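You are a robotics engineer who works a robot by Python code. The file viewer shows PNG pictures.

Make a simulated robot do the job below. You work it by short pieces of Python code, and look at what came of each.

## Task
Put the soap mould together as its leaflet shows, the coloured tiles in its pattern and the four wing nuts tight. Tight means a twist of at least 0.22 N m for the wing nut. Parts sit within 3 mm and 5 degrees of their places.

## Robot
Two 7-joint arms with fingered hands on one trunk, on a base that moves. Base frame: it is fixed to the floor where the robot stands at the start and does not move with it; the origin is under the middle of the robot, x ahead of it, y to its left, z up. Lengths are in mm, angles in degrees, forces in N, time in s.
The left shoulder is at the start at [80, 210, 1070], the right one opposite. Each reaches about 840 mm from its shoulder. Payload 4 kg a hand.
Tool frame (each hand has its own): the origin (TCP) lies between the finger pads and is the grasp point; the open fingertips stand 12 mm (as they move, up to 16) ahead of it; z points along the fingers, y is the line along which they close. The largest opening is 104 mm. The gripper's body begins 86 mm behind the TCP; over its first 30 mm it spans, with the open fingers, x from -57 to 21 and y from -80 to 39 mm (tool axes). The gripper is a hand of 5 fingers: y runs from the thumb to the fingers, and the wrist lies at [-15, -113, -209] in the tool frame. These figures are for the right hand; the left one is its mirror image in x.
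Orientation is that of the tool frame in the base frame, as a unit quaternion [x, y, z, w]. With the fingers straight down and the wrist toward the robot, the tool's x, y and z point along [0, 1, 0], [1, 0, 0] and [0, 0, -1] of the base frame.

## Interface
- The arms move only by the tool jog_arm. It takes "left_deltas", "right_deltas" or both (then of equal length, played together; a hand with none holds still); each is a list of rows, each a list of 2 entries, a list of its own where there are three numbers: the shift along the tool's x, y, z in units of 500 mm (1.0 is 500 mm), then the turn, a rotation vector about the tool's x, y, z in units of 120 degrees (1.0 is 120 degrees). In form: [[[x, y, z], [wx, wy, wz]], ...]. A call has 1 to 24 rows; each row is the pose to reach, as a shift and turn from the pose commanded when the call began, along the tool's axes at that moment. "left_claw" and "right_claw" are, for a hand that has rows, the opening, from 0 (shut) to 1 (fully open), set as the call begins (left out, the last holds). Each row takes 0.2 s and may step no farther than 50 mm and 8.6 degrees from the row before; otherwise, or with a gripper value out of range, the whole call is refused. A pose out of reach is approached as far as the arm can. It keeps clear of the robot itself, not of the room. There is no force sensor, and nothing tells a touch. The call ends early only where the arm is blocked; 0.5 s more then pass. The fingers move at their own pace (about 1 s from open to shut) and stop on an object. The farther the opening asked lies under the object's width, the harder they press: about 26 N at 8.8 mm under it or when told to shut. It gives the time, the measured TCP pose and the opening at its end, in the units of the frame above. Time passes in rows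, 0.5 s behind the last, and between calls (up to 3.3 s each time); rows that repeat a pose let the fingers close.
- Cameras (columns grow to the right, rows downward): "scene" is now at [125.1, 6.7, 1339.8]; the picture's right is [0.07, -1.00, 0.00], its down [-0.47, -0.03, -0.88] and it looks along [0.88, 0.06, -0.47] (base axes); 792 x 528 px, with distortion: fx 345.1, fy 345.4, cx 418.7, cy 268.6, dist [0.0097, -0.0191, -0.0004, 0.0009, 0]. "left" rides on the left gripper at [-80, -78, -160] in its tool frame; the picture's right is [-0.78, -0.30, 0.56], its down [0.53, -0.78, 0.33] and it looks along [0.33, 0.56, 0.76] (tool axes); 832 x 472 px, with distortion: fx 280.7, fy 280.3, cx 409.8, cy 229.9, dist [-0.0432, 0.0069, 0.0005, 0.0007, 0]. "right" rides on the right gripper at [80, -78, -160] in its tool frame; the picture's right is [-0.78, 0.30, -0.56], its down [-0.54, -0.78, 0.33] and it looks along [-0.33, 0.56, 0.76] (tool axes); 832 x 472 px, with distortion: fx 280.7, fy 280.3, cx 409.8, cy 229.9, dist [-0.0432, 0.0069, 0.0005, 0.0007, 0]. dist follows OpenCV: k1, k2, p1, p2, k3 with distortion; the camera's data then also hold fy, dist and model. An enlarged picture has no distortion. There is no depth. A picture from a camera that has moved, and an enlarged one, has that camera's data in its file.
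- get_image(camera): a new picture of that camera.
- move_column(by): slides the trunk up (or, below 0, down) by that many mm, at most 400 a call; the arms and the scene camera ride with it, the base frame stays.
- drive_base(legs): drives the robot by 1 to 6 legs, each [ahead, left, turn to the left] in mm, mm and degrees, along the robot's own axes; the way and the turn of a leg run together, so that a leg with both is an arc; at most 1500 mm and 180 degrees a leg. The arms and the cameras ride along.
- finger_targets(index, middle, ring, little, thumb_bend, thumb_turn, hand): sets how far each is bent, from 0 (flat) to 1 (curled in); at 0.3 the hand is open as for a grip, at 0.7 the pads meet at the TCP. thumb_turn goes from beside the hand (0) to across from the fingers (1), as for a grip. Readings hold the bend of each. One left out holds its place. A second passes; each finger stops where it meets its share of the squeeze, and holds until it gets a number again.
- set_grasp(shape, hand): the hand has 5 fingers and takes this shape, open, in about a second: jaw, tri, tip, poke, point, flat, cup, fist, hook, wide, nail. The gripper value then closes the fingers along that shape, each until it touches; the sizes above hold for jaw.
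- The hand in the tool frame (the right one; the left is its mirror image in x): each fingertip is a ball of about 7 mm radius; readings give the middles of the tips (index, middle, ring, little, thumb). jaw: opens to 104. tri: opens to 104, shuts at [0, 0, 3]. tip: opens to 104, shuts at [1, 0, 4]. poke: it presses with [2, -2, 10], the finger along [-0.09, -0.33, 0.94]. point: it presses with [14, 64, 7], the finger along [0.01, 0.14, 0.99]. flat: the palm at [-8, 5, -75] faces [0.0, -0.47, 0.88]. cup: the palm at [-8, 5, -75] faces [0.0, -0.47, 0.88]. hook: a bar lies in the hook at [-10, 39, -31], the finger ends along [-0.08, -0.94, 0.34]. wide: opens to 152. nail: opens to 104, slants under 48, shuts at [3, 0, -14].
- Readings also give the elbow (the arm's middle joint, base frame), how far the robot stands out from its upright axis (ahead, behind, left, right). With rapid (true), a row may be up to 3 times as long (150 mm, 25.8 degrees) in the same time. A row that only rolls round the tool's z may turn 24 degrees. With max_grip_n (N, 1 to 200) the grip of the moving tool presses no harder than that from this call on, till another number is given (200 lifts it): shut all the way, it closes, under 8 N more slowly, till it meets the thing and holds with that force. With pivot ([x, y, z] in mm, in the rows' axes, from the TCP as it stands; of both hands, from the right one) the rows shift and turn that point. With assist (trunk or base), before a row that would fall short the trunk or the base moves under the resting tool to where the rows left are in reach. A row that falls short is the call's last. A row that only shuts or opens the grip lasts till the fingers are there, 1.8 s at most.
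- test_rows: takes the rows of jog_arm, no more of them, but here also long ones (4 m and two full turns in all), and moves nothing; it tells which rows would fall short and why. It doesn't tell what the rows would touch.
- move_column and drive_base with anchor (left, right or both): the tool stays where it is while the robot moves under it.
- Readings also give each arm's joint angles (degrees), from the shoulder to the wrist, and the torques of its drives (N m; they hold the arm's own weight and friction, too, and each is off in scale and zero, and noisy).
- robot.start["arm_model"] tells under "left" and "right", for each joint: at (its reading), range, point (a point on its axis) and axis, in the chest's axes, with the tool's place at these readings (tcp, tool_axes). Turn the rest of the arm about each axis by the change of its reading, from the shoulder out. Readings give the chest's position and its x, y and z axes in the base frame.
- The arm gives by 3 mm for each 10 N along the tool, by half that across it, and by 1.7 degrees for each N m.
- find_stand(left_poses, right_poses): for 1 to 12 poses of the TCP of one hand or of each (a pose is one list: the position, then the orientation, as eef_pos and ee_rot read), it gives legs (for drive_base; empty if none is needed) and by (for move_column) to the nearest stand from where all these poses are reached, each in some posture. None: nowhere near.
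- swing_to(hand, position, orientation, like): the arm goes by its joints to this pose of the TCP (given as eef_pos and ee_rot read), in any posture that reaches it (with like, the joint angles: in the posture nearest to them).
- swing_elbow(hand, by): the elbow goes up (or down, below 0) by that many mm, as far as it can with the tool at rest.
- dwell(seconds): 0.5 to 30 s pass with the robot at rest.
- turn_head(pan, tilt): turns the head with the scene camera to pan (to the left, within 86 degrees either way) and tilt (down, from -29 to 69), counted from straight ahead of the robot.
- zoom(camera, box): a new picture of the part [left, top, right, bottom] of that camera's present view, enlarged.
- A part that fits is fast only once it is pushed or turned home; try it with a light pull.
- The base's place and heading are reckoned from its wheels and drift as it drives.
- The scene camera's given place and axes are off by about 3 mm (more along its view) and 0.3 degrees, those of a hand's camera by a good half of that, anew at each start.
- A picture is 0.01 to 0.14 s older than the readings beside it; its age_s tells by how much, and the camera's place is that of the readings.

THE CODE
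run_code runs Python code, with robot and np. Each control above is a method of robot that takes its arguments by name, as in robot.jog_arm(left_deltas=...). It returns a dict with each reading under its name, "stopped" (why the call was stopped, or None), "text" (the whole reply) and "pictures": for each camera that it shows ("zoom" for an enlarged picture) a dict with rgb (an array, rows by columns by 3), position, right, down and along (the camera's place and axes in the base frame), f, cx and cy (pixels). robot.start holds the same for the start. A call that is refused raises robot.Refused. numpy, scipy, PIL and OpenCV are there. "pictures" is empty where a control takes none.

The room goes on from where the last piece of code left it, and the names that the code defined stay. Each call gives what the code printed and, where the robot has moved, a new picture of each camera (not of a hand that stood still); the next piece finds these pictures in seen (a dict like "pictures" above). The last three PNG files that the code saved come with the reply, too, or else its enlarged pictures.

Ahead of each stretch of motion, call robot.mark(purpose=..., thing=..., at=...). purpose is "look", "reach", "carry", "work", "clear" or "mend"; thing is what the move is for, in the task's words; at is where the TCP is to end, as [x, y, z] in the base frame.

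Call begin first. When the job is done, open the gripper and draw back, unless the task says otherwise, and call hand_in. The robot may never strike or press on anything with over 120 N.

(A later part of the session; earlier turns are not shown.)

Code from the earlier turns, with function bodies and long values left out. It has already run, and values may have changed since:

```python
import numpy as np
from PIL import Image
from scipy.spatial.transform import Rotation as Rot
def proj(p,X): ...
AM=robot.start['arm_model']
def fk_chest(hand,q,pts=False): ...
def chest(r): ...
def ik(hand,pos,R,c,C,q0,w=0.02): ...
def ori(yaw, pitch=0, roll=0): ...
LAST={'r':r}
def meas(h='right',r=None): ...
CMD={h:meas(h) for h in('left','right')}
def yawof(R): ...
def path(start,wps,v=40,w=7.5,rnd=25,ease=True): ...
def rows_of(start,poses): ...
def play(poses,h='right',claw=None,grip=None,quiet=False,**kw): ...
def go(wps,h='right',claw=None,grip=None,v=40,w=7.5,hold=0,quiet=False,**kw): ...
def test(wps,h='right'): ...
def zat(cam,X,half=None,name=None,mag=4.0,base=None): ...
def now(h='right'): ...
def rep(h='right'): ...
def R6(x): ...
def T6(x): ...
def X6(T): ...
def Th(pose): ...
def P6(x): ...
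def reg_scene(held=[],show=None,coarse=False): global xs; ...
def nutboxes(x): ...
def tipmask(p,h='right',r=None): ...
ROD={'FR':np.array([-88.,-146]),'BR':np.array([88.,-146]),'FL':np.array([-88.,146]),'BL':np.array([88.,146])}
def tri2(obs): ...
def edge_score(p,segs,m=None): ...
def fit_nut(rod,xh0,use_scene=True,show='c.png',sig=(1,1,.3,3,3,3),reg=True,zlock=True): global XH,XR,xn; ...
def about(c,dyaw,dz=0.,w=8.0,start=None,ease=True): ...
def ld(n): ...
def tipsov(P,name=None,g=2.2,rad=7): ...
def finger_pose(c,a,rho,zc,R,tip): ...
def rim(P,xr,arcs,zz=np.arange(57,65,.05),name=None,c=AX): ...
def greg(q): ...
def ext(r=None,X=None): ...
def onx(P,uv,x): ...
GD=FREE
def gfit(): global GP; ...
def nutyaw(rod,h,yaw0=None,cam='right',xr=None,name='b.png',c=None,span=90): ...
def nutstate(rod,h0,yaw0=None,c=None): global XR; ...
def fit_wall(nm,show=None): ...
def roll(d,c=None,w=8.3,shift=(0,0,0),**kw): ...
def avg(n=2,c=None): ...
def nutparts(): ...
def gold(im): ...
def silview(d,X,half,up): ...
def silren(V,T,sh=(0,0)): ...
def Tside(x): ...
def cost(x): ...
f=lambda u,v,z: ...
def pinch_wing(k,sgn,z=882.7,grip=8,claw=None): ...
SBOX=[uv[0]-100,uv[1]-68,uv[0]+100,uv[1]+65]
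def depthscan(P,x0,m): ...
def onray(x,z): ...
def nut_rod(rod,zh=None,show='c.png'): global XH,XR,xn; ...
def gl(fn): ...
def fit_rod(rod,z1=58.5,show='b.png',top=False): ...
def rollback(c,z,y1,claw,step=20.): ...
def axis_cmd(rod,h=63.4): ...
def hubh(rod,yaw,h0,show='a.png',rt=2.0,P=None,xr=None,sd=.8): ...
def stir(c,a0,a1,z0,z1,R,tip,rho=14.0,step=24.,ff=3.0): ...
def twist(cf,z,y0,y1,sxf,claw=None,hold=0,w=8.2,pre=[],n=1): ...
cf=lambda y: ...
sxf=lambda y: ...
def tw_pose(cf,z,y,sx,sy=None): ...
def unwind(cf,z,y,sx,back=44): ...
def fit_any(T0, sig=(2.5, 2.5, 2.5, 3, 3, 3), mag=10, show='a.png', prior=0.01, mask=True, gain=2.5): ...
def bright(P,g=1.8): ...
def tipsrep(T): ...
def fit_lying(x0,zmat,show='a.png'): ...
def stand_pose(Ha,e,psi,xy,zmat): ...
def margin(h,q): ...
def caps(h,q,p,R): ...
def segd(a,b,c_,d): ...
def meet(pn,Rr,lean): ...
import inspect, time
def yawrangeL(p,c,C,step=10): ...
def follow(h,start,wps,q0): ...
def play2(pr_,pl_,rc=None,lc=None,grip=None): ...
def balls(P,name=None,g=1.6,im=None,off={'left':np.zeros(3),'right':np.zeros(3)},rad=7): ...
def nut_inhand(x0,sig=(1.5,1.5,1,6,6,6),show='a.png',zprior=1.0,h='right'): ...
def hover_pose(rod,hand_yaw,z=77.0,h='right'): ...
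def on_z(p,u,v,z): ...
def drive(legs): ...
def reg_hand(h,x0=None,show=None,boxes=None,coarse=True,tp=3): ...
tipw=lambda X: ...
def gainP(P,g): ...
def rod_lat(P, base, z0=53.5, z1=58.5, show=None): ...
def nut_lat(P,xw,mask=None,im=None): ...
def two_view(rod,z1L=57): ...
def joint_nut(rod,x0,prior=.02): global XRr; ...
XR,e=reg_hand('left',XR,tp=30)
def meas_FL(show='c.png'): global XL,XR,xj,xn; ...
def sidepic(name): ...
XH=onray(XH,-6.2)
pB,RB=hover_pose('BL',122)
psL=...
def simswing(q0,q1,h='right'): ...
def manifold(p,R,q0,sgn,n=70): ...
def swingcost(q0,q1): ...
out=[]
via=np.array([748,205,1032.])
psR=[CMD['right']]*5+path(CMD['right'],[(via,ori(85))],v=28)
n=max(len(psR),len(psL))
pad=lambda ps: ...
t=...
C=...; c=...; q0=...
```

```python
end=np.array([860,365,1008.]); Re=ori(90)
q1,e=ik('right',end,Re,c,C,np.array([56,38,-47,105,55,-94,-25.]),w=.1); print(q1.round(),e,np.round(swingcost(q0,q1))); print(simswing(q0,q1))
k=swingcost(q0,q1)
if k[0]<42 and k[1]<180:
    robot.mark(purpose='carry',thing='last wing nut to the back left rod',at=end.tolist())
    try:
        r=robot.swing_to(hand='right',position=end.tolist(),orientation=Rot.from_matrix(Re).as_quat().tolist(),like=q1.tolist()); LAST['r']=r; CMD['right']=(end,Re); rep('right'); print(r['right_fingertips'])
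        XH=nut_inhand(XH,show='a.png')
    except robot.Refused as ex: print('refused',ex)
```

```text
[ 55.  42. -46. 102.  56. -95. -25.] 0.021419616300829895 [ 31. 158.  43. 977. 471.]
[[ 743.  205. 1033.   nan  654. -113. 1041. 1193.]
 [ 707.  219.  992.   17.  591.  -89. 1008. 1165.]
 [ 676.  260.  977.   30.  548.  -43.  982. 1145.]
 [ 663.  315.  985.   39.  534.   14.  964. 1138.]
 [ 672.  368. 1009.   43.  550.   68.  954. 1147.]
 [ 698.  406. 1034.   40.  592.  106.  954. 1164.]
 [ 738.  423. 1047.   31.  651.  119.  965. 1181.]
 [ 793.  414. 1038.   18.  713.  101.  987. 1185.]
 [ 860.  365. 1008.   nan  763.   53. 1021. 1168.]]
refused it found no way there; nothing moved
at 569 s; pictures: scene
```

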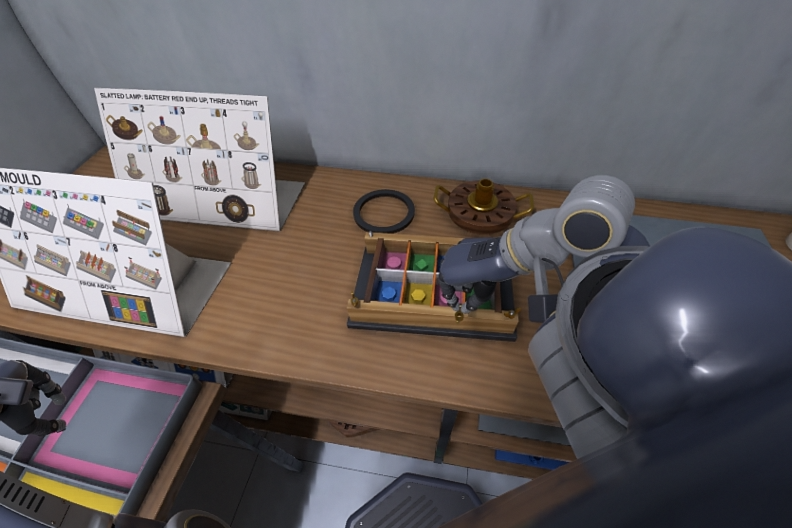

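```python
def selfgap(q0,q1):
    g=[]
    for s in np.linspace(0,1,13):
        q=q0+(q1-q0)*s; p,R=fk_chest('right',q); p=C@p+c; R=C@R; cp=caps('right',q,p,R); cam=cp[3][0]
        g.append((segd(cp[0][0],cp[0][1],cam,cam),np.hypot(*(cam-c)[:2]),np.hypot(*(cp[0][1]-c)[:2]),np.hypot(*(p-c)[:2])))
    return np.array(g)
print(selfgap(q0,q1).round().T)
out=[]
for end in([800,300,1005],[850,300,1005],[860,365,1005],[900,330,1005],[900,400,1005],[930,380,1000]):
    for ye in(0,25,50,75):
        for seed in([56,38,-47,105,20,-94,20],[70,38,-65,105,30,-85,20],[40,30,-25,105,10,-100,20]):
            q1,e=ik('right',np.array(end,float),ori(ye),c,C,np.array(seed,float),w=.1)
            if e>1 or q1[1]<5: continue
            k=swingcost(q0,q1); g=selfgap(q0,q1).min(0)
            if k[0]<46 and k[1]<190: out.append((g[0],end,ye,q1.round(),np.round(k),g.round()))
out.sort(key=lambda o:-o[0])
for o in out[:12]: print(*o[1:])
```

```text
[[108. 123. 136. 150. 163. 176. 188. 200. 210. 221. 230. 238. 246.]
 [294. 297. 298. 298. 301. 309. 321. 337. 355. 373. 392. 412. 433.]
 [401. 360. 318. 277. 241. 216. 209. 222. 251. 290. 333. 375. 413.]
 [381. 358. 337. 326. 328. 343. 368. 396. 425. 454. 482. 508. 534.]]
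[800, 300, 1005] 25 [  62.   32.  -72.  133.    8. -112.   45.] [ 39. 159.  39. 966. 432.] [108. 276. 208. 289.]
[800, 300, 1005] 50 [  64.   21.  -56.  132.   21. -105.    8.] [ 41. 134.  32. 964. 375.] [108. 273. 199. 302.]
[800, 300, 1005] 50 [ 77.  34. -73. 132.  30. -99.  20.] [ 24. 150.  39. 981. 442.] [108. 275. 202. 304.]
[800, 300, 1005] 75 [  68.   26.  -51.  126.   44. -103.  -15.] [ 29. 132.  35. 976. 384.] [108. 276. 201. 306.]
[800, 300, 1005] 75 [ 81.  38. -69. 126.  52. -93.  -5.] [ 16. 156.  42. 989. 458.] [108. 277. 203. 309.]
[800, 300, 1005] 75 [  48.   19.  -27.  126.   37. -110.  -23.] [ 42. 119.  28. 963. 329.] [108. 279. 202. 313.]
[850, 300, 1005] 25 [  65.   36.  -67.  126.   15. -106.   40.] [ 36. 162.  41. 969. 463.] [108. 286. 207. 307.]
[850, 300, 1005] 50 [  64.   28.  -51.  124.   28. -101.    5.] [ 38. 137.  35. 967. 409.] [108. 286. 203. 318.]
[850, 300, 1005] 50 [ 76.  38. -67. 124.  36. -94.  15.] [ 23. 162.  42. 982. 472.] [108. 285. 204. 316.]
[850, 300, 1005] 75 [  67.   32.  -47.  116.   48. -100.  -18.] [ 30. 140.  37. 975. 420.] [108. 289. 202. 321.]
[850, 300, 1005] 75 [ 78.  41. -63. 116.  56. -91. -11.] [ 17. 170.  44. 988. 485.] [108. 288. 206. 320.]
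[850, 300, 1005] 75 [  49.   26.  -25.  116.   40. -107.  -26.] [ 44. 122.  31. 961. 364.] [108. 293. 204. 326.]
at 569 s; pictures: none, as the robot has not moved
```

```python
cands=[([850,330,1010],80,[75,42,-62,112,58,-91,-15]),([800,300,1010],85,[78,38,-65,124,58,-94,-15]),([800,300,1010],85,[66,28,-48,124,50,-103,-24]),([770,260,1020],85,[75,30,-55,132,50,-103,-20]),([748,205,1032],85,[85,35,-60,138,60,-103,-20])]
done=False
for end,ye,seed in cands:
    end=np.array(end,float); Re=ori(ye); q1,e=ik('right',end,Re,c,C,np.array(seed,float),w=.1); k=swingcost(q0,q1); print(end,q1.round(),round(e,1),np.round(k))
    if e>1 or k[3]<972: continue
    robot.mark(purpose='carry',thing='last wing nut to the back left rod',at=end.tolist())
    try:
        r=robot.swing_to(hand='right',position=end.tolist(),orientation=Rot.from_matrix(Re).as_quat().tolist(),like=q1.tolist()); LAST['r']=r; CMD['right']=(end,Re); rep('right'); print(r['right_fingertips']); done=True; break
    except robot.Refused as ex: print('refused',ex)
if done: XH=nut_inhand(XH,show='a.png')
```

```text
[ 850.  330. 1010.] [ 70.  45. -61. 112.  58. -90. -12.] 0.0 [ 22. 173.  45. 988. 497.]
refused it found no way there; nothing moved
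[ 800.  300. 1010.] [ 78.  39. -64. 122.  60. -95. -16.] 0.0 [ 19. 156.  42. 991. 455.]
refused it found no way there; nothing moved
[ 800.  300. 1010.] [  66.   29.  -47.  122.   52. -105.  -22.] 0.0 [ 31. 134.  36. 979. 388.]
refused it found no way there; nothing moved
[ 770.  260. 1020.] [  80.   27.  -53.  131.   58. -109.  -21.] 0.0 [ 33. 130.  36. 987. 380.]
refused it found no way there; nothing moved
[ 748.  205. 1032.] [  99.   29.  -57.  138.   71. -114.  -24.] 0.1 [ 36. 133.  37. 996. 389.]
refused it found no way there; nothing moved
at 569 s; pictures: scene
```

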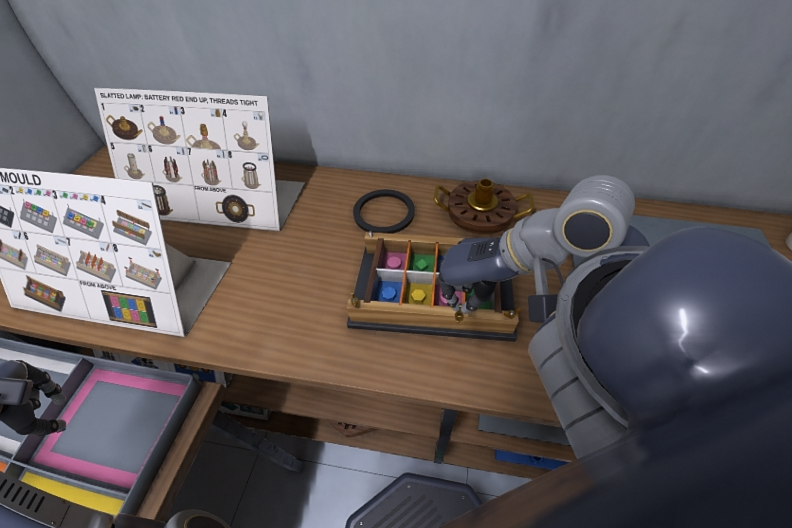

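```python
import itertools
t0=time.time(); good=[]
def trypath(wps):
    ps=path(CMD['right'],wps); k=max(1,int(np.ceil(len(ps)/24))); pp_=ps[::-k][::-1]
    return robot.test_rows(right_deltas=rows_of(CMD['right'],pp_))['text'].split('\n')[0],len(ps)
for (vx,vy,vz),vyaw,vp in itertools.product([(720,220,950),(700,260,950),(720,170,940),(690,200,930),(730,300,975)],(45,85),(0,25)):
    via=np.array([vx,vy,vz],float)
    tx,n=trypath([(via,ori(vyaw,vp)),(np.array([800,320,985.]),ori((vyaw+122)/2)),(pB+[-20,-15,30],RB)])
    print((vx,vy,vz,vyaw,vp),n,tx[:150]); 
print(time.time()-t0)
```

```text
(720, 220, 950, 45, 0) 17 right hand would fall short: row 3, 4, 5, 6, 7, 14, 15, 16, 17 (row 3: the arm would meet the robot's body; short by 14.0 mm and 6.0 degrees; another 
(720, 220, 950, 45, 25) 19 right hand would fall short: row 3, 4, 5, 6, 7, 8, 9 (row 3: the arm would meet the robot's body; short by 14.0 mm and 7.0 degrees; another posture of
(720, 220, 950, 85, 0) 11 right hand would fall short: row 8, 9, 10, 11 (row 8: joint 1, 2 at its end (1 is at the shoulder); short by 24.0 mm and 3.0 degrees; another posture 
(720, 220, 950, 85, 25) 13 right hand would fall short: row 10, 11, 12, 13 (row 10: joint 1, 2 at its end (1 is at the shoulder); short by 25.0 mm and 3.0 degrees; another postu
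(700, 260, 950, 45, 0) 17 right hand would fall short: row 3, 4, 5, 6, 7, 14, 15, 16, 17 (row 3: the arm would meet the robot's body; short by 22.0 mm and 8.0 degrees; another 
(700, 260, 950, 45, 25) 19 right hand would fall short: row 2, 3, 4, 5, 6, 7, 8, 9, 10, 16, 17, 18, 19 (row 2: the arm would meet the robot's body; short by 4.0 mm and 2.0 degre
(700, 260, 950, 85, 0) 12 right hand would fall short: row 9, 10, 11, 12 (row 9: joint 1, 2 at its end (1 is at the shoulder); short by 31.0 mm and 4.0 degrees; another posture
(700, 260, 950, 85, 25) 13 every row is in reach
(720, 170, 940, 45, 0) 17 right hand would fall short: row 3, 4, 5, 6, 7, 14, 15, 16, 17 (row 3: the arm would meet the robot's body; short by 15.0 mm and 6.0 degrees; another 
(720, 170, 940, 45, 25) 19 right hand would fall short: row 3, 4, 5, 6, 7, 8, 9 (row 3: the arm would meet the robot's body; short by 14.0 mm and 6.0 degrees; another posture of
(720, 170, 940, 85, 0) 13 right hand would fall short: row 10, 11, 12, 13 (row 10: joint 1, 2 at its end (1 is at the shoulder); short by 30.0 mm and 3.0 degrees; another postu
(720, 170, 940, 85, 25) 14 right hand would fall short: row 11, 12, 13, 14 (row 11: joint 1, 2 at its end (1 is at the shoulder); short by 31.0 mm and 3.0 degrees; another postu
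(690, 200, 930, 45, 0) 17 right hand would fall short: row 2, 3, 4, 5, 6, 7, 8, 14, 15, 16, 17 (row 2: the arm would meet the robot's body; short by 4.0 mm and 1.0 degrees; ano
(690, 200, 930, 45, 25) 19 right hand would fall short: row 2, 3, 4, 5, 6, 7, 8, 9, 10, 16, 17, 18, 19 (row 2: the arm would meet the robot's body; short by 5.0 mm and 2.0 degre
(690, 200, 930, 85, 0) 13 right hand would fall short: row 10, 11, 12, 13 (row 10: joint 1, 2 at its end (1 is at the shoulder); short by 27.0 mm and 3.0 degrees; another postu
(690, 200, 930, 85, 25) 13 every row is in reach
(730, 300, 975, 45, 0) 17 right hand would fall short: row 3, 4, 5, 6, 14, 15, 16, 17 (row 3: the arm would meet the robot's body; short by 5.0 mm and 2.0 degrees; another post
(730, 300, 975, 45, 25) 19 right hand would fall short: row 3, 4, 5, 6, 7, 8, 9, 16, 17, 18, 19 (row 3: the arm would meet the robot's body; short by 17.0 mm and 7.0 degrees; an
(730, 300, 975, 85, 0) 11 right hand would fall short: row 8, 9, 10, 11 (row 8: joint 1, 2 at its end (1 is at the shoulder); short by 27.0 mm and 3.0 degrees; another posture 
(730, 300, 975, 85, 25) 13 every row is in reach
9.46078109741211
at 569 s; pictures: scene
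```

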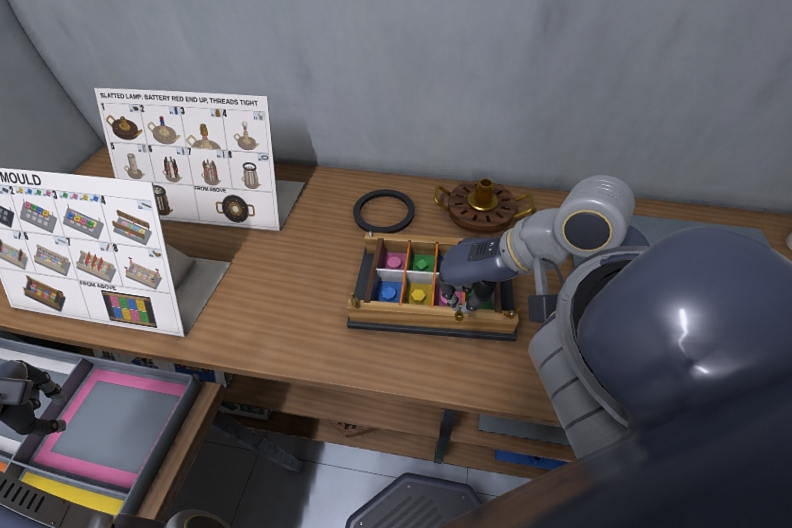

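```python
XH=onray(nut_inhand(XH,show=None),-6.2); pB,RB=hover_pose('BL',120); CB=P6([*ROD['BL'],62,0,0,0])[:3]
def mk(via,vyaw,vp,v2,p2): return path(CMD['right'],[(np.array(via,float),ori(vyaw,vp)),(np.array(v2,float),ori((vyaw+120)/2,p2)),(pB+[-12,-9,24],RB),(pB,RB,12)])
for a_ in(([730,300,975],85,25,[800,320,985],0),([730,295,982],85,28,[815,335,990],5),([730,295,982],85,28,[815,335,990],12),([735,295,985],88,30,[825,345,990],12),([725,290,980],88,30,[820,340,990],14)):
    ps=mk(*a_); tx=robot.test_rows(right_deltas=rows_of(CMD['right'],ps))['text'].split('\n')[0]
    ext_=about(CB,-160,-15,w=160/(23-len(ps)),start=ps[-1],ease=False)[:24-len(ps)]
    tx2=robot.test_rows(right_deltas=rows_of(CMD['right'],ps+ext_))['text'].split('\n')[0]
    print(a_,len(ps),tx[:100],'|',tx2[:200])
```

```text
nut in hand [-0.76 12.53 -6.31 94.08  6.93  0.22] 0.27 0.29 81
([730, 300, 975], 85, 25, [800, 320, 985], 0) 16 every row is in reach | every row is in reach
([730, 295, 982], 85, 28, [815, 335, 990], 5) 15 every row is in reach | every row is in reach
([730, 295, 982], 85, 28, [815, 335, 990], 12) 15 every row is in reach | every row is in reach
([735, 295, 985], 88, 30, [825, 345, 990], 12) 15 every row is in reach | every row is in reach
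([725, 290, 980], 88, 30, [820, 340, 990], 14) 15 every row is in reach | every row is in reach
at 569 s; pictures: scene, 2809_zoom.png
```

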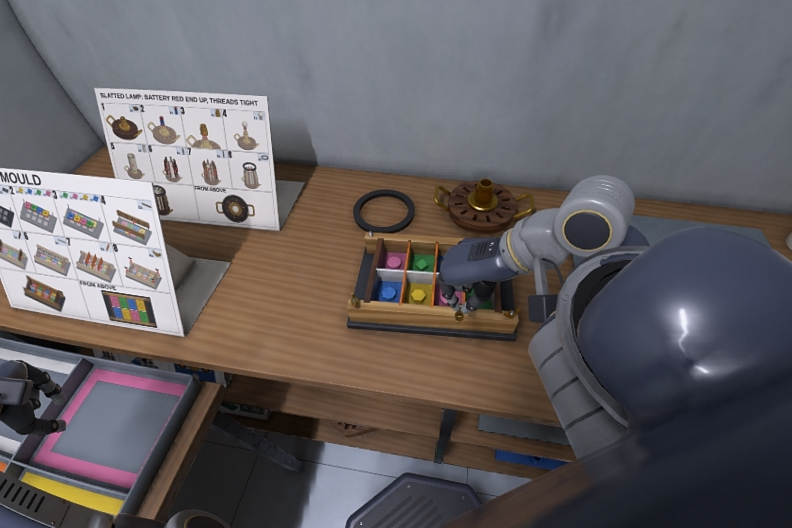

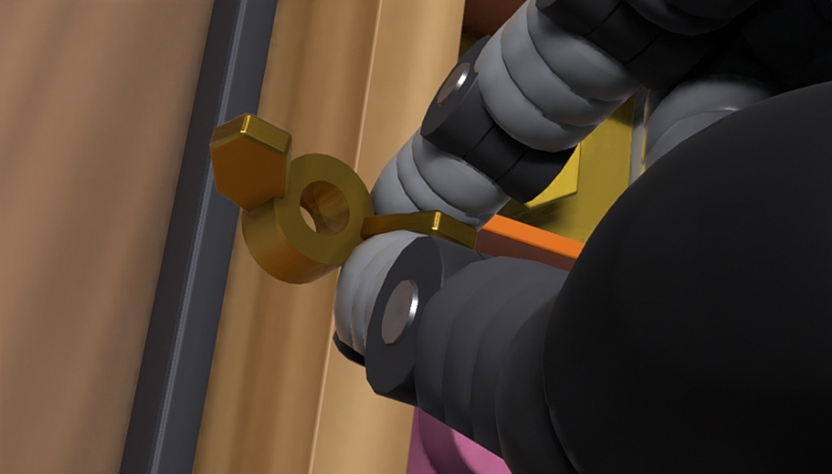

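```python
ps=mk([730,295,982],85,28,[815,335,990],12)
robot.mark(purpose='carry',thing='last wing nut to the back left rod',at=pB.round(0).tolist())
r=play(ps); print(r['right_fingertips'])
q_=nut_rod('BL',-6.2); cB=fit_rod('BL')
```

```text
right t=572.3 cam-tcp [858.36 371.03 990.56] yaw 109.2 errcam [-96.28 -66.1   28.66] errmeas [-96.64 -66.83  27.7 ] rot [  3.13   0.76 -10.91] grip 0.0 q [-106, -67, 96, 93, 101, -64, -49] tq [0.25, -9.49, 5.18, 2.92, 0.4, 0.66, 0.0] 
[[0.2, 7.6, 3.7], [-9.2, -2.4, -58.1], [-24.7, -4.2, -65.1], [-37.4, -5.6, -71.1], [0.5, -5.8, 2.7]]
XR [876.95 274.45 877.85   8.76   0.07   0.01] (0.08, 0.39, 980)
nut in hand [-1.08 12.74 -6.24 94.26  6.92  0.68] 0.27 0.45 78
nut [ -16.23   96.1   106.31 -165.52   -3.05    1.31] base [-16.16  96.56  98.41] in hand [-1.1  12.76 -6.2  94.26  6.92  0.68]
rod [ 88.41 145.62] 0.56 view dir [-0.68 -0.74]
at 572 s; pictures: scene, right, c.png, b.png
```

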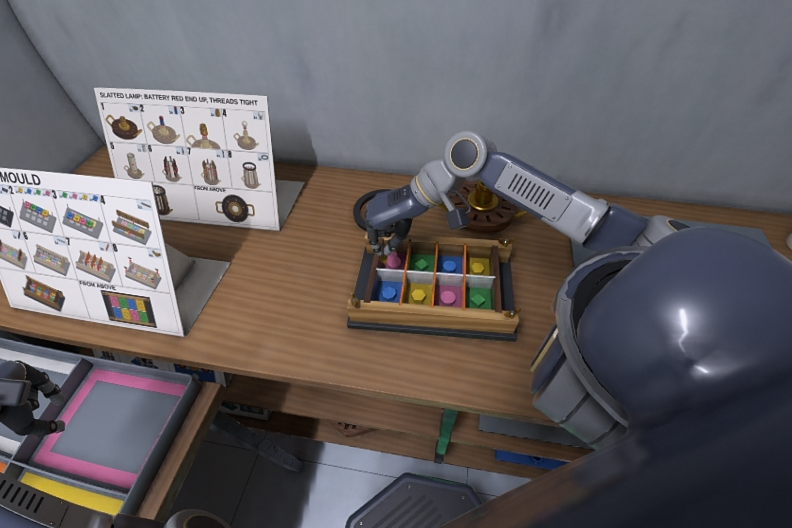

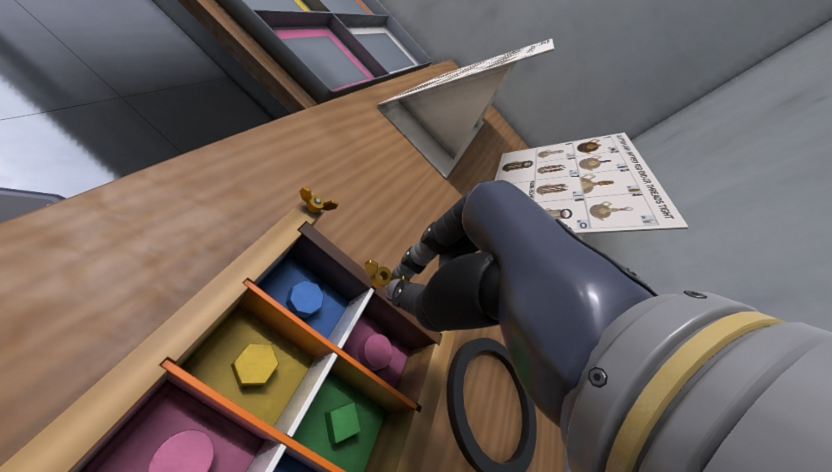

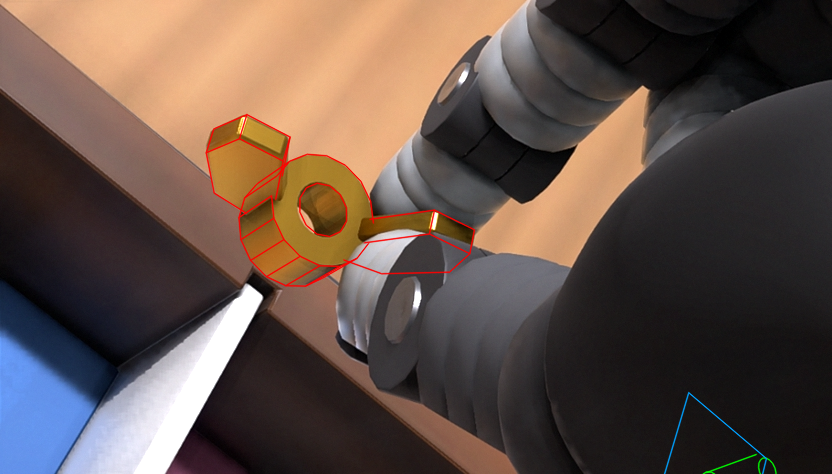

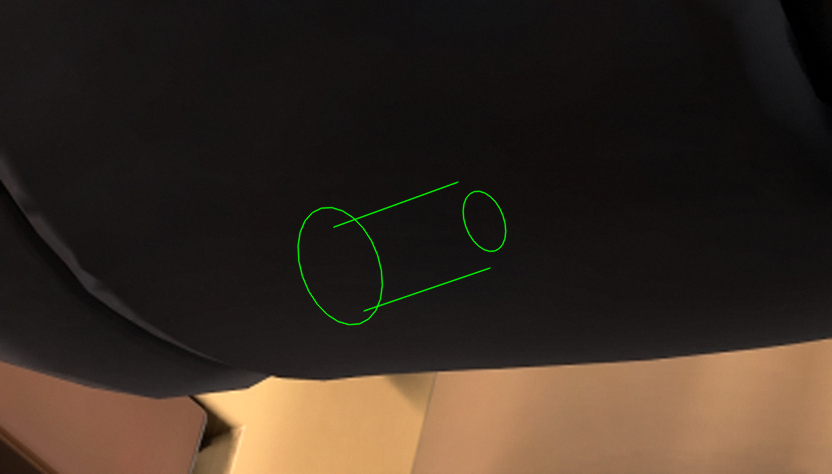

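```python
print(LAST['r']['text'][-700:])
CMD['right']=meas('right'); c,C=chest(LAST['r']); q0=np.array(LAST['r']['right_joint angles']); print(CMD['right'][0],LAST['r']['right_elbow'])
def show_m(via,yw,pt,rl=0):
    via=np.array(via,float); qs,m,E,n=follow('right',CMD['right'],[(via,ori(yw,pt,rl))],q0); Mf=manifold(via,ori(yw,pt,rl),qs,-1,n=90)
    El=np.array([(C@fk_chest('right',q,True)[2][3]+c) for q in Mf]); i=El[:,2].argmin()
    print(via,yw,pt,'start',qs.round(),'lowest',Mf[i].round(),El[i].round(),'end',Mf[-1].round(),El[-1].round(),len(Mf),i)
for a_ in(([730,295,982],85,28),([730,295,975],85,40),([760,320,975],85,45),([740,320,965],85,45),([790,320,970],70,45),([810,330,970],60,50),([720,300,950],85,35),([840,330,970],50,55)): show_m(*a_)
```

```text
6, -71.1], [0.5, -5.8, 2.7]]
right_joint angles: [-106.5, -66.6, 96.5, 93.4, 100.6, -63.5, -48.9]
right_joint torques: [0.25, -9.49, 5.18, 2.92, 0.4, 0.66, 0.0]
right_elbow: [816.5, -44.6, 1133.3]
right hand out of reach, approached as far as the arm can: row 10 (row 10: joint 1, 2 at its end (1 is at the shoulder); short by 27.0 mm and 3.0 degrees)
right joints allow a turn about the tool's z of: [70.0, 0.0]
trunk travel left (down, up): [-629.0, 211.0]
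robot x, y, heading: [364.3, 167.7, 49.0]
stands out: [538.0, 270.0, 355.0, 550.0]
chest position: [365.8, 165.5, 1252.3]
chest axes: [[0.6536, 0.7568, -0.0021], [-0.7568, 0.6536, 0.0007], [0.0019, 0.0011, 1.0]]
head pan, tilt: [-35.1, 52.1]
[858.  370.3 989.6] [816.5, -44.6, 1133.3]
[730. 295. 982.] 85 28 start [-49. -58.  54. 132.  84. -34. -47.] lowest [ 44. -18.   1. 132.  64. -92. -65.] [462.  77. 974.] end [ 106.  -30.  -45.  132.   49. -114.  -79.] [476. 213. 998.] 46 28
[730. 295. 975.] 85 40 start [-32. -51.  44. 125. 109. -40. -82.] lowest [ 52. -24.   1. 125.  78. -92. -79.] [436.  94. 986.] end [ 103.  -31.  -32.  125.   63. -114.  -87.] [ 468.  216. 1003.] 39 24
[760. 320. 975.] 85 45 start [-37. -43.  49. 118. 112. -41. -85.] lowest [ 48. -18.  -0. 118.  81. -85. -80.] [463.  84. 973.] end [ 106.  -27.  -40.  118.   66. -107.  -86.] [482. 206. 993.] 41 24
[740. 320. 965.] 85 45 start [-33. -44.  42. 119. 113. -39. -90.] lowest [ 46. -23.   1. 119.  82. -83. -84.] [439.  78. 984.] end [ 106.  -33.  -36.  119.   63. -111.  -92.] [ 468.  228. 1010.] 39 22
[790. 320. 970.] 70 45 start [-30. -42.  40. 121. 105. -24. -82.] lowest [ 43. -25.   1. 121.  79. -65. -80.] [431.  71. 989.] end [106. -37. -36. 121.  61. -96. -91.] [ 460.  240. 1021.] 38 20
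[810. 330. 970.] 60 50 start [-16. -36.  27. 119. 109. -18. -94.] lowest [ 35. -29.  -0. 119.  86. -46. -88.] [ 416.   46. 1001.] end [106. -44. -33. 119.  64. -87. -99.] [ 445.  266. 1049.] 34 14
[720. 300. 950.] 85 35 start [-38. -53.  41. 125. 101. -31. -76.] lowest [ 51. -27.  -1. 125.  71. -88. -81.] [422.  90. 993.] end [ 105.  -36.  -33.  125.   53. -114.  -94.] [ 459.  238. 1020.] 41 25
[840. 330. 970.] 50 55 start [-46. -44.  32. 115.  69.  22. -45.] lowest [ 25. -30.   1. 115. -76.  27.  76.] [ 424.   19. 1001.] end [ 106.  -47.  -33.  115. -109.   77.   73.] [ 439.  275. 1062.] 66 43
at 572 s; pictures: none, as the robot has not moved
```

```python
for a_ in(([858,370,990],75,35),([858,370,990],70,40),([858,370,990],65,35),([858,370,990],60,30),([840,360,985],70,30),([830,350,985],70,30),([840,360,985],60,30),([830,350,985],60,25),([830,350,985],80,35)): show_m(*a_)
```

```text
[858. 370. 990.] 75 35 start [-74. -41.  79. 113.  73. -34. -34.] lowest [-106.   -3.  137.  113.   59.  -69.  -54.] [568.  75. 952.] end [-106.   -3.  137.  113.   59.  -69.  -54.] [568.  75. 952.] 22 21
[858. 370. 990.] 70 40 start [-65. -37.  70. 115.  70. -27. -36.] lowest [ 30.  -4.   1. 115.  62. -61. -58.] [535.  73. 954.] end [106. -13. -66. 115.  56. -72. -65.] [520. 138. 961.] 51 29
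[858. 370. 990.] 65 35 start [-66. -31.  72. 119.  48. -35. -17.] lowest [ 27.  -4.  -0. 119.  49. -59. -46.] [536.  71. 954.] end [106. -15. -69. 119.  44. -71. -58.] [512. 149. 965.] 51 28
[858. 370. 990.] 60 30 start [-71. -28.  76. 121.  32. -44.  -3.] lowest [ 21.  -3.   1. 121.  35. -60. -33.] [544.  70. 954.] end [106. -16. -75. 121.  32. -69. -48.] [511. 149. 965.] 53 28
[840. 360. 985.] 70 30 start [-69. -37.  74. 120.  53. -39. -17.] lowest [ 28.  -3.   1. 120.  48. -70. -46.] [544.  75. 953.] end [106. -10. -72. 120.  45. -76. -53.] [529. 123. 957.] 54 31
[830. 350. 985.] 70 30 start [-65. -39.  70. 122.  54. -38. -18.] lowest [ 30.  -5.   1. 122.  50. -70. -47.] [530.  71. 955.] end [106. -16. -66. 122.  44. -82. -58.] [510. 152. 966.] 51 29
[840. 360. 985.] 60 30 start [-62. -30.  66. 124.  30. -42.  -2.] lowest [ 20.  -8.   1. 124.  36. -59. -34.] [521.  57. 958.] end [106. -30. -66. 124.  30. -75. -62.] [475. 207. 996.] 50 24
[830. 350. 985.] 60 25 start [-67. -32.  70. 127.  29. -49.   3.] lowest [ 21.  -6.   0. 127.  31. -66. -30.] [528.  61. 956.] end [106. -27. -69. 127.  25. -79. -55.] [481. 197. 989.] 52 26
[830. 350. 985.] 80 35 start [-66. -43.  73. 115.  85. -36. -47.] lowest [ 32.  -2.   5. 115.  64. -78. -60.] [547.  80. 953.] end [106.  -4. -67. 115.  62. -82. -62.] [543. 103. 954.] 55 33
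at 572 s; pictures: none, as the robot has not moved
```

```python
show_m([853,367,990],60,36)
robot.mark(purpose='mend',thing='last wing nut: bring the elbow in so the back left rod is in reach',at=[853,367,990])
test([(np.array([853,367,990.]),ori(60,36))])
r=go([(np.array([853,367,990.]),ori(60,36))]); print(r['right_elbow'],[l for l in r['text'].split('\n') if 'reach' in l])
c,C=chest(r); q0=np.array(r['right_joint angles']); Mf=manifold(*meas('right'),q0,-1,n=90); El=np.array([(C@fk_chest('right',q,True)[2][3]+c) for q in Mf]); print(np.c_[Mf,El][::4].round().astype(int))
```

```text
[853. 367. 990.] 60 36 start [-57. -28.  63. 121.  36. -34. -10.] lowest [ 22.  -9.   1. 121.  43. -52. -41.] [516.  57. 959.] end [106. -29. -63. 121.  39. -72. -67.] [476. 205. 995.] 48 23
every row is in reach
right fingertips at the last pose, as now bent (base frame): [[857.0, 375.0, 989.0], [843.0, 332.0, 1034.0], [855.0, 320.0, 1039.0], [862.0, 309.0, 1042.0], [851.0, 366.0, 982.0]]
right t=574.5 cam-tcp [853.54 369.79 989.77] yaw 59.9 errcam [ 0.54  2.79 -0.23] errmeas [-0.1  1.9 -1.6] rot [ 0.1   0.08 -0.06] grip 0.0 q [-54, -25, 61, 121, 37, -35, -14] tq [-0.01, -0.03, 1.89, 6.19, 0.07, 1.22, 0.06] 
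[589.4, -51.4, 986.7] []
[[-54 -25  61 121  37 -35 -14 589 -50 985]
 [-42 -18  54 121  40 -40 -25 561 -18 971]
 [-28 -13  44 121  42 -44 -31 543   8 965]
 [-13 -11  32 121  43 -47 -35 532  25 962]
 [  2 -10  19 121  43 -49 -38 524  39 961]
 [ 17  -9   6 121  43 -50 -40 518  51 960]
 [ 31  -9  -8 121  43 -52 -43 512  62 960]
 [ 46 -10 -21 121  43 -54 -45 507  74 961]
 [ 61 -11 -34 121  43 -56 -48 500  90 962]
 [ 76 -14 -46 121  43 -58 -51 493 111 966]
 [ 90 -19 -56 121  42 -63 -57 483 144 974]
 [103 -28 -62 121  39 -69 -65 475 194 992]]
at 574 s; pictures: scene, right
```

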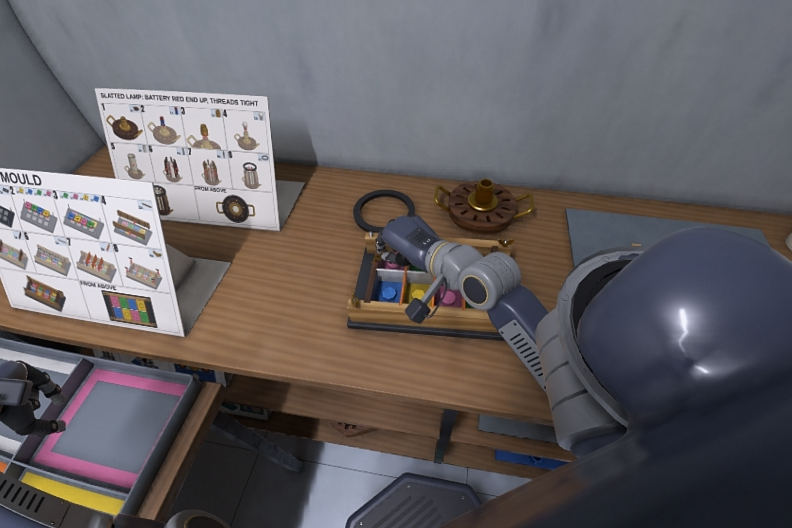

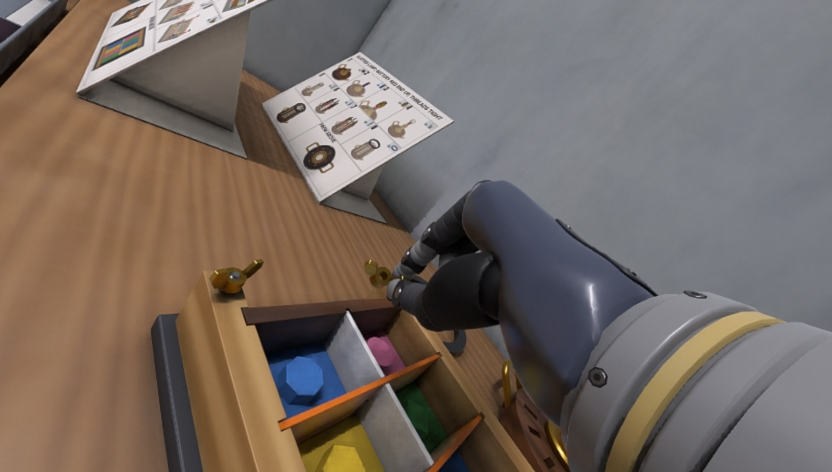

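```python
r=robot.swing_elbow(hand='right',by=-28); LAST['r']=r; rep('right'); print(r['right_elbow'],r['text'][-500:])
XH=onray(nut_inhand(XH,show=None),-6.2); pB,RB=hover_pose('BL',120)
```

```text
right t=575.8 cam-tcp [853.03 370.17 989.59] yaw 60.0 errcam [ 0.03  3.17 -0.41] errmeas [-0.5  2.2 -1.7] rot [0.03 0.02 0.05] grip 0.0 q [-22, -12, 40, 121, 43, -46, -33] tq [-0.51, 3.48, 1.17, 6.74, 0.32, 0.87, 0.07] 
[532.7, 12.3, 961.5] .1], [-37.4, -5.6, -71.1], [0.5, -5.8, 2.7]]
right_joint angles: [-21.9, -12.5, 39.8, 121.3, 43.0, -45.5, -33.3]
right_joint torques: [-0.51, 3.48, 1.17, 6.74, 0.32, 0.87, 0.07]
right_elbow: [532.7, 12.3, 961.5]
trunk travel left (down, up): [-629.0, 211.0]
robot x, y, heading: [364.3, 167.7, 49.0]
stands out: [525.0, 270.0, 356.0, 345.0]
chest position: [365.6, 164.6, 1253.3]
chest axes: [[0.6537, 0.7568, -0.0019], [-0.7568, 0.6537, -0.0002], [0.0011, 0.0015, 1.0]]
head pan, tilt: [-35.1, 52.1]
nut in hand [-1.39 12.87 -6.34 94.91  7.38  0.5 ] 0.29 0.56 84
at 576 s; pictures: scene, 2837_zoom.png
```

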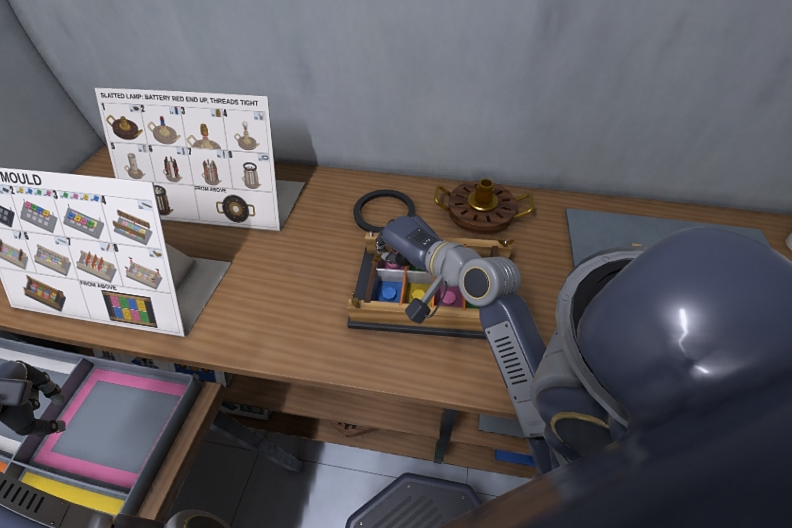

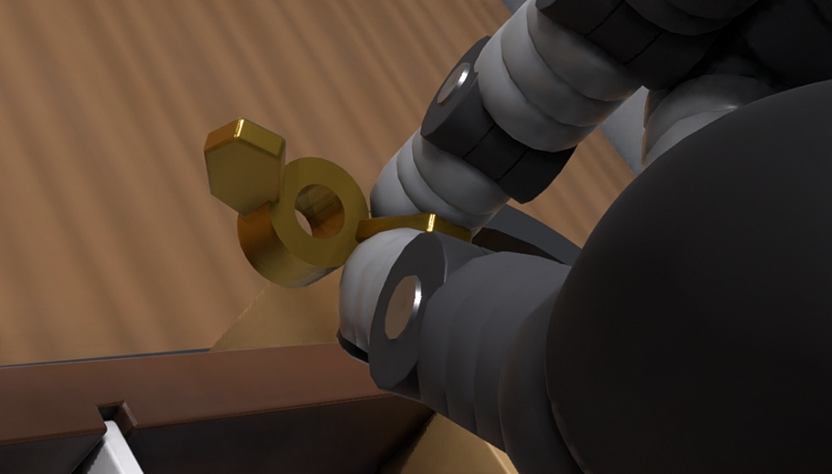

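```python
c,C=chest(LAST['r']); q0=np.array(LAST['r']['right_joint angles'])
wps=[(np.array([925,425,990.]),ori(60,34)),(np.array([950,440,985.]),ori(66,18))]
q=q0.copy()
for p_,R_ in path(CMD['right'],wps,v=30): q,e=ik('right',p_,R_,c,C,q,w=.15); print(q.round(),round(e,1))
test(wps)
robot.mark(purpose='carry',thing='last wing nut to the back left rod',at=pB.round(0).tolist())
r=go(wps,v=30); print(r['right_elbow'],[l for l in r['text'].split('\n') if 'reach' in l])
```

```text
[-22.  -8.  41. 119.  42. -48. -35.] 0.1
[-21.  -0.  42. 114.  39. -53. -37.] 0.1
[-19.   7.  42. 109.  37. -56. -40.] 0.1
[-17.  14.  42. 104.  34. -59. -42.] 0.1
[-13.  22.  40. 100.  28. -69. -43.] 0.2
[ -9.  29.  37.  95.  22. -76. -44.] 0.1
[ -8.  32.  36.  93.  19. -79. -44.] 0.0
every row is in reach
right fingertips at the last pose, as now bent (base frame): [[953.0, 449.0, 981.0], [950.0, 418.0, 1037.0], [964.0, 409.0, 1044.0], [973.0, 401.0, 1049.0], [948.0, 437.0, 978.0]]
right t=577.6 cam-tcp [950.31 440.94 985.14] yaw 65.9 errcam [0.31 0.94 0.14] errmeas [-0.2  1.2 -0.2] rot [ 0.05  0.03 -0.07] grip 0.0 q [-9, 32, 38, 93, 19, -80, -45] tq [0.23, 12.93, -1.78, 5.45, 0.48, 0.63, 0.03] 
[639.8, 221.1, 990.1] []
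at 578 s; pictures: scene, right
```

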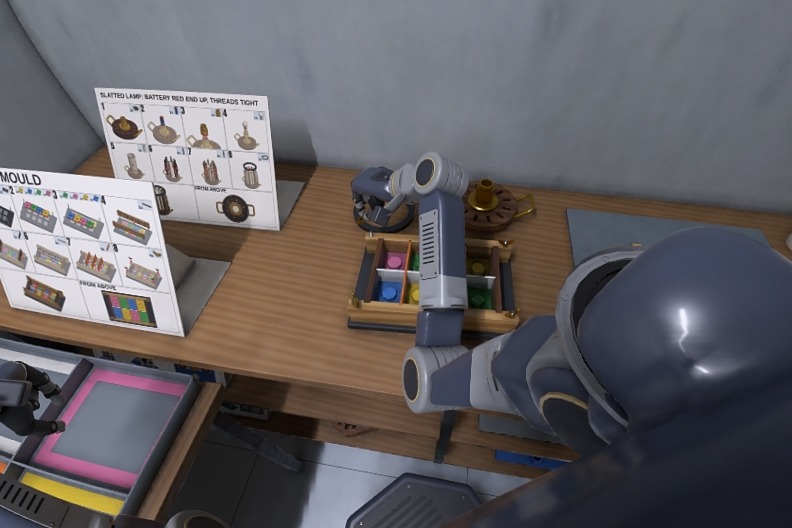

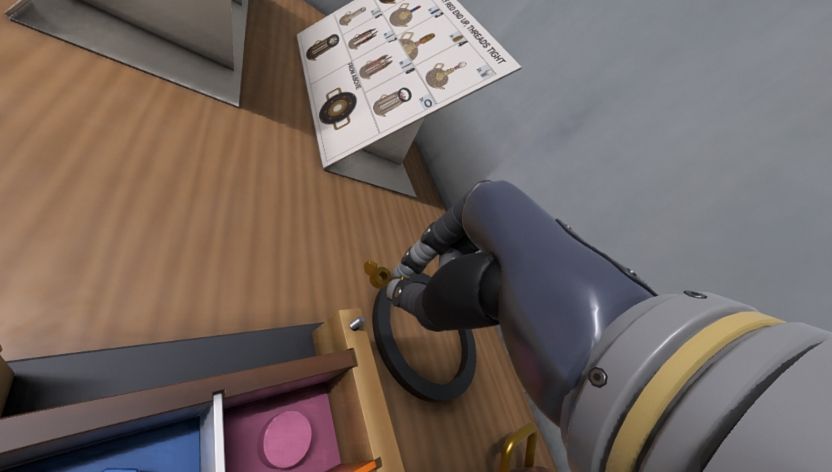

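```python
c,C=chest(LAST['r']); q0=np.array(LAST['r']['right_joint angles'])
XH=onray(nut_inhand(XH,show=None),-6.2); pB,RB=hover_pose('BL',108); CB=P6([*ROD['BL'],62,0,0,0])[:3]
ps=path(CMD['right'],[(pB+[0,0,8],RB),(pB,RB,6)]); ex=about(CB,-160,-15,w=16,start=ps[-1],ease=False)
q=q0.copy()
for i,(p_,R_) in enumerate(ps+ex):
    q,e=ik('right',p_,R_,c,C,q,w=.15)
    if i>=len(ps)-1 and i%2: print(round(yawof(R_)),q.round(),round(e,1))
t=robot.test_rows(right_deltas=rows_of(CMD['right'],ps+ex))['text'].split('\n')[0]; print(len(ps),t)
if t.startswith('every'):
    r=play(ps); print(r['right_fingertips'],[l for l in r['text'].split('\n') if 'reach' in l or 'allow' in l])
    q_=nut_rod('BL',-6.2); cB=fit_rod('BL')
```

```text
nut in hand [-1.34 12.86 -6.6  94.68  7.05  0.94] 0.28 0.55 77
92 [  5.  46.  30.  70.  21. -98. -67.] 0.2
60 [ -7.  35.  34.  88.   8. -83. -37.] 0.2
28 [-20.  31.  35.  94. -19. -75.   1.] 0.2
-4 [-28.  35.  33.  87. -48. -81.  40.] 0.2
-36 [-27.  46.  31.  67. -67. -96.  73.] 0.2
9 every row is in reach
right t=579.9 cam-tcp [954.38 437.97 960.97] yaw 108.0 errcam [-1.63  2.4  -0.82] errmeas [-1.11  1.03 -2.8 ] rot [-0.09  0.15  0.07] grip 0.0 q [10, 52, 26, 58, 24, -104, -79] tq [0.2, 15.88, -0.58, 5.32, 0.74, 0.13, 0.01] 
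[[0.2, 7.6, 3.7], [-9.2, -2.4, -58.1], [-24.7, -4.2, -65.1], [-37.4, -5.6, -71.1], [0.5, -5.8, 2.7]] ["right joints allow a turn about the tool's z of: [200.0, -50.0]"]
XR [875.62 274.59 880.05   8.71   0.02   0.36] (0.04, 0.46, 816)
nut in hand [-1.39 13.   -6.44 94.45  7.1   1.01] 0.28 0.49 76
nut [  89.17  146.67   75.49 -166.2     0.19    0.21] base [ 89.2  146.65  67.57] in hand [-1.5  13.09 -6.2  94.45  7.1   1.01]
rod [ 87.52 146.21] -0.52 view dir [-0.4  -0.92]
at 580 s; pictures: scene, right, c.png, b.png
```

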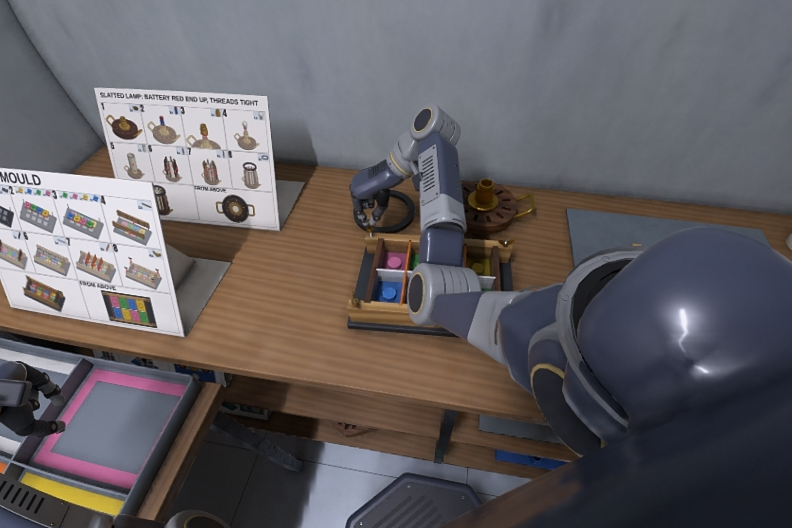

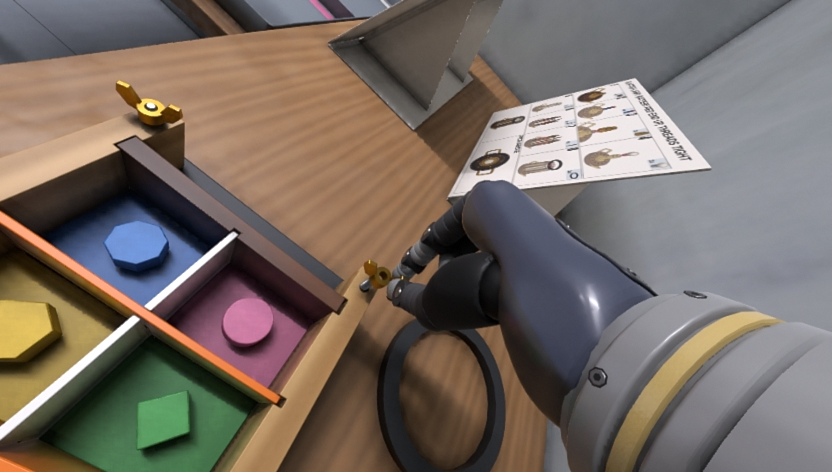

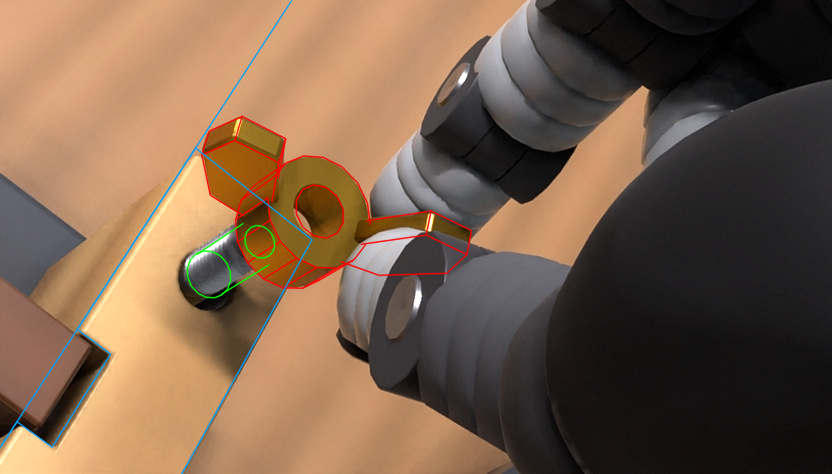

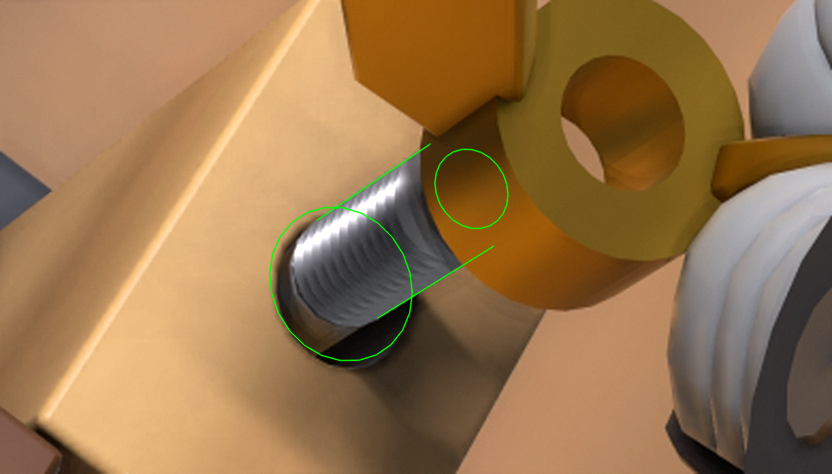

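```python
def two_viewR(rod,z1R=57,z1S=60):
    rt=XR[:3]+R6(XR)@np.r_[ROD[rod],63.4]; base=rt-[0,0,63.4]; xw=X6(Th(now())@T6(XH)); A=[];B=[]
    for cam,g,mag,z1,nm in(('scene',1.3,22,z1S,'a.png'),('right',1.3,12,z1R,'b.png')):
        sh=np.array([-1.,3.5,0]) if cam=='scene' else np.zeros(3)
        P=gainP(zat(cam,rt+sh+[0,0,5],mag=mag),g); s,t,im=rod_lat(P,base+sh,52.5,z1); x0=xw.copy(); x0[:3]+=sh+(s*t if cam=='scene' else 0)
        x,e,n,im=nut_lat(P,x0,tipmask(P) if cam=='right' else None,im)
        Image.fromarray(im).save(nm); lat=(x[:3]-base-sh)@t-s; print(cam,'rod s',round(s,2),'nut shift',(x-x0)[:3].round(2),e,n,'lateral nut-rod',round(lat,2),t.round(2)); A.append(t[:2]); B.append(lat)
    off=np.linalg.solve(A,B); print('nut - rod (world xy)',off,'plate',(R6(XR).T@np.r_[off,0])[:2],' one-camera',(xw[:3]-base).round(2)); return off
off=two_viewR('BL')
```

```text
scene rod s 0.76 nut shift [-2.17  0.09  2.68] 0.43 76 lateral nut-rod -1.3 [ 0.43 -0.9   0.  ]
right rod s -0.56 nut shift [ 0.18  0.94 -1.36] 0.56 168 lateral nut-rod 1.38 [ 0.97 -0.25  0.  ]
nut - rod (world xy) [2.04 2.4 ] plate [2.38 2.06]  one-camera [ 1.12  0.85 75.48]
at 580 s; pictures: a.png, b.png
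```

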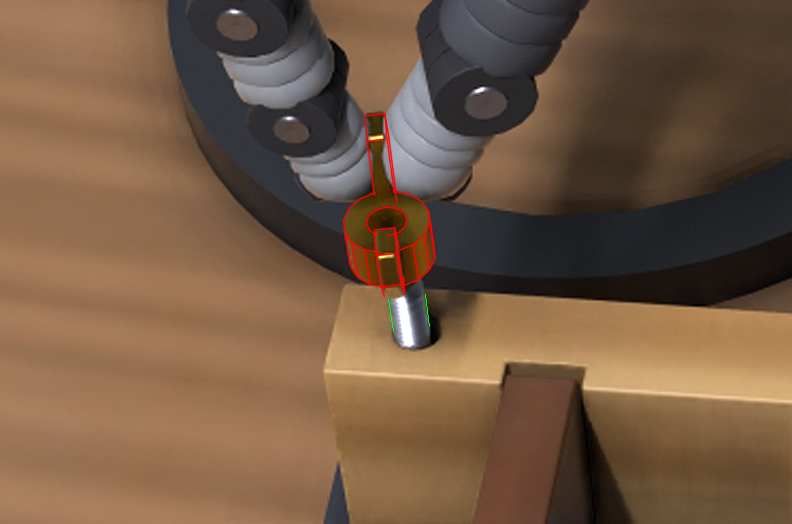

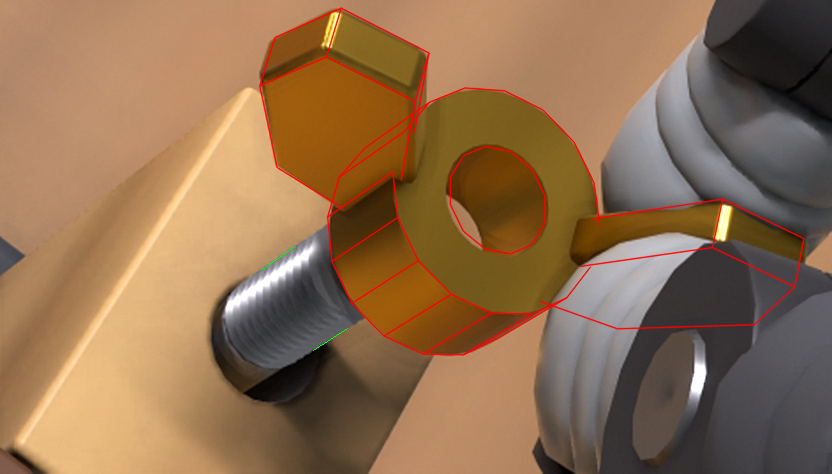

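```python
rt=XR[:3]+R6(XR)@np.r_[ROD['BL'],63.4]
Ps=zat('scene',rt+[-1,3.5,0],mag=40); Image.fromarray(gainP(Ps,1.3)['rgb']).save('a.png')
b=robot.get_image(camera='scene')['pictures']['scene']; print([proj(b,P6([*v,0,0,0])[:3])[0].round() for v in([-105,165,0],[105,165,50],[-105,-165,0],[105,-165,50])],SBOX)
SBOX=[335,215,535,348]
xs=np.array([877.9,277.5,879.5,9.0,0,-.5]); xs,e=reg_scene(show='b.png',coarse=True); print(xs,e)
```

```text
[array([350., 323.]), array([367., 230.]), array([518., 338.]), array([516., 240.])] [np.float64(232.11849147882106), np.float64(197.8176698569216), np.float64(432.11849147882106), np.float64(330.8176698569216)]
[877.34 277.33 880.14   8.95  -0.04  -0.54] (0.19, 0.24, 318)
at 580 s; pictures: a.png, b.png
```

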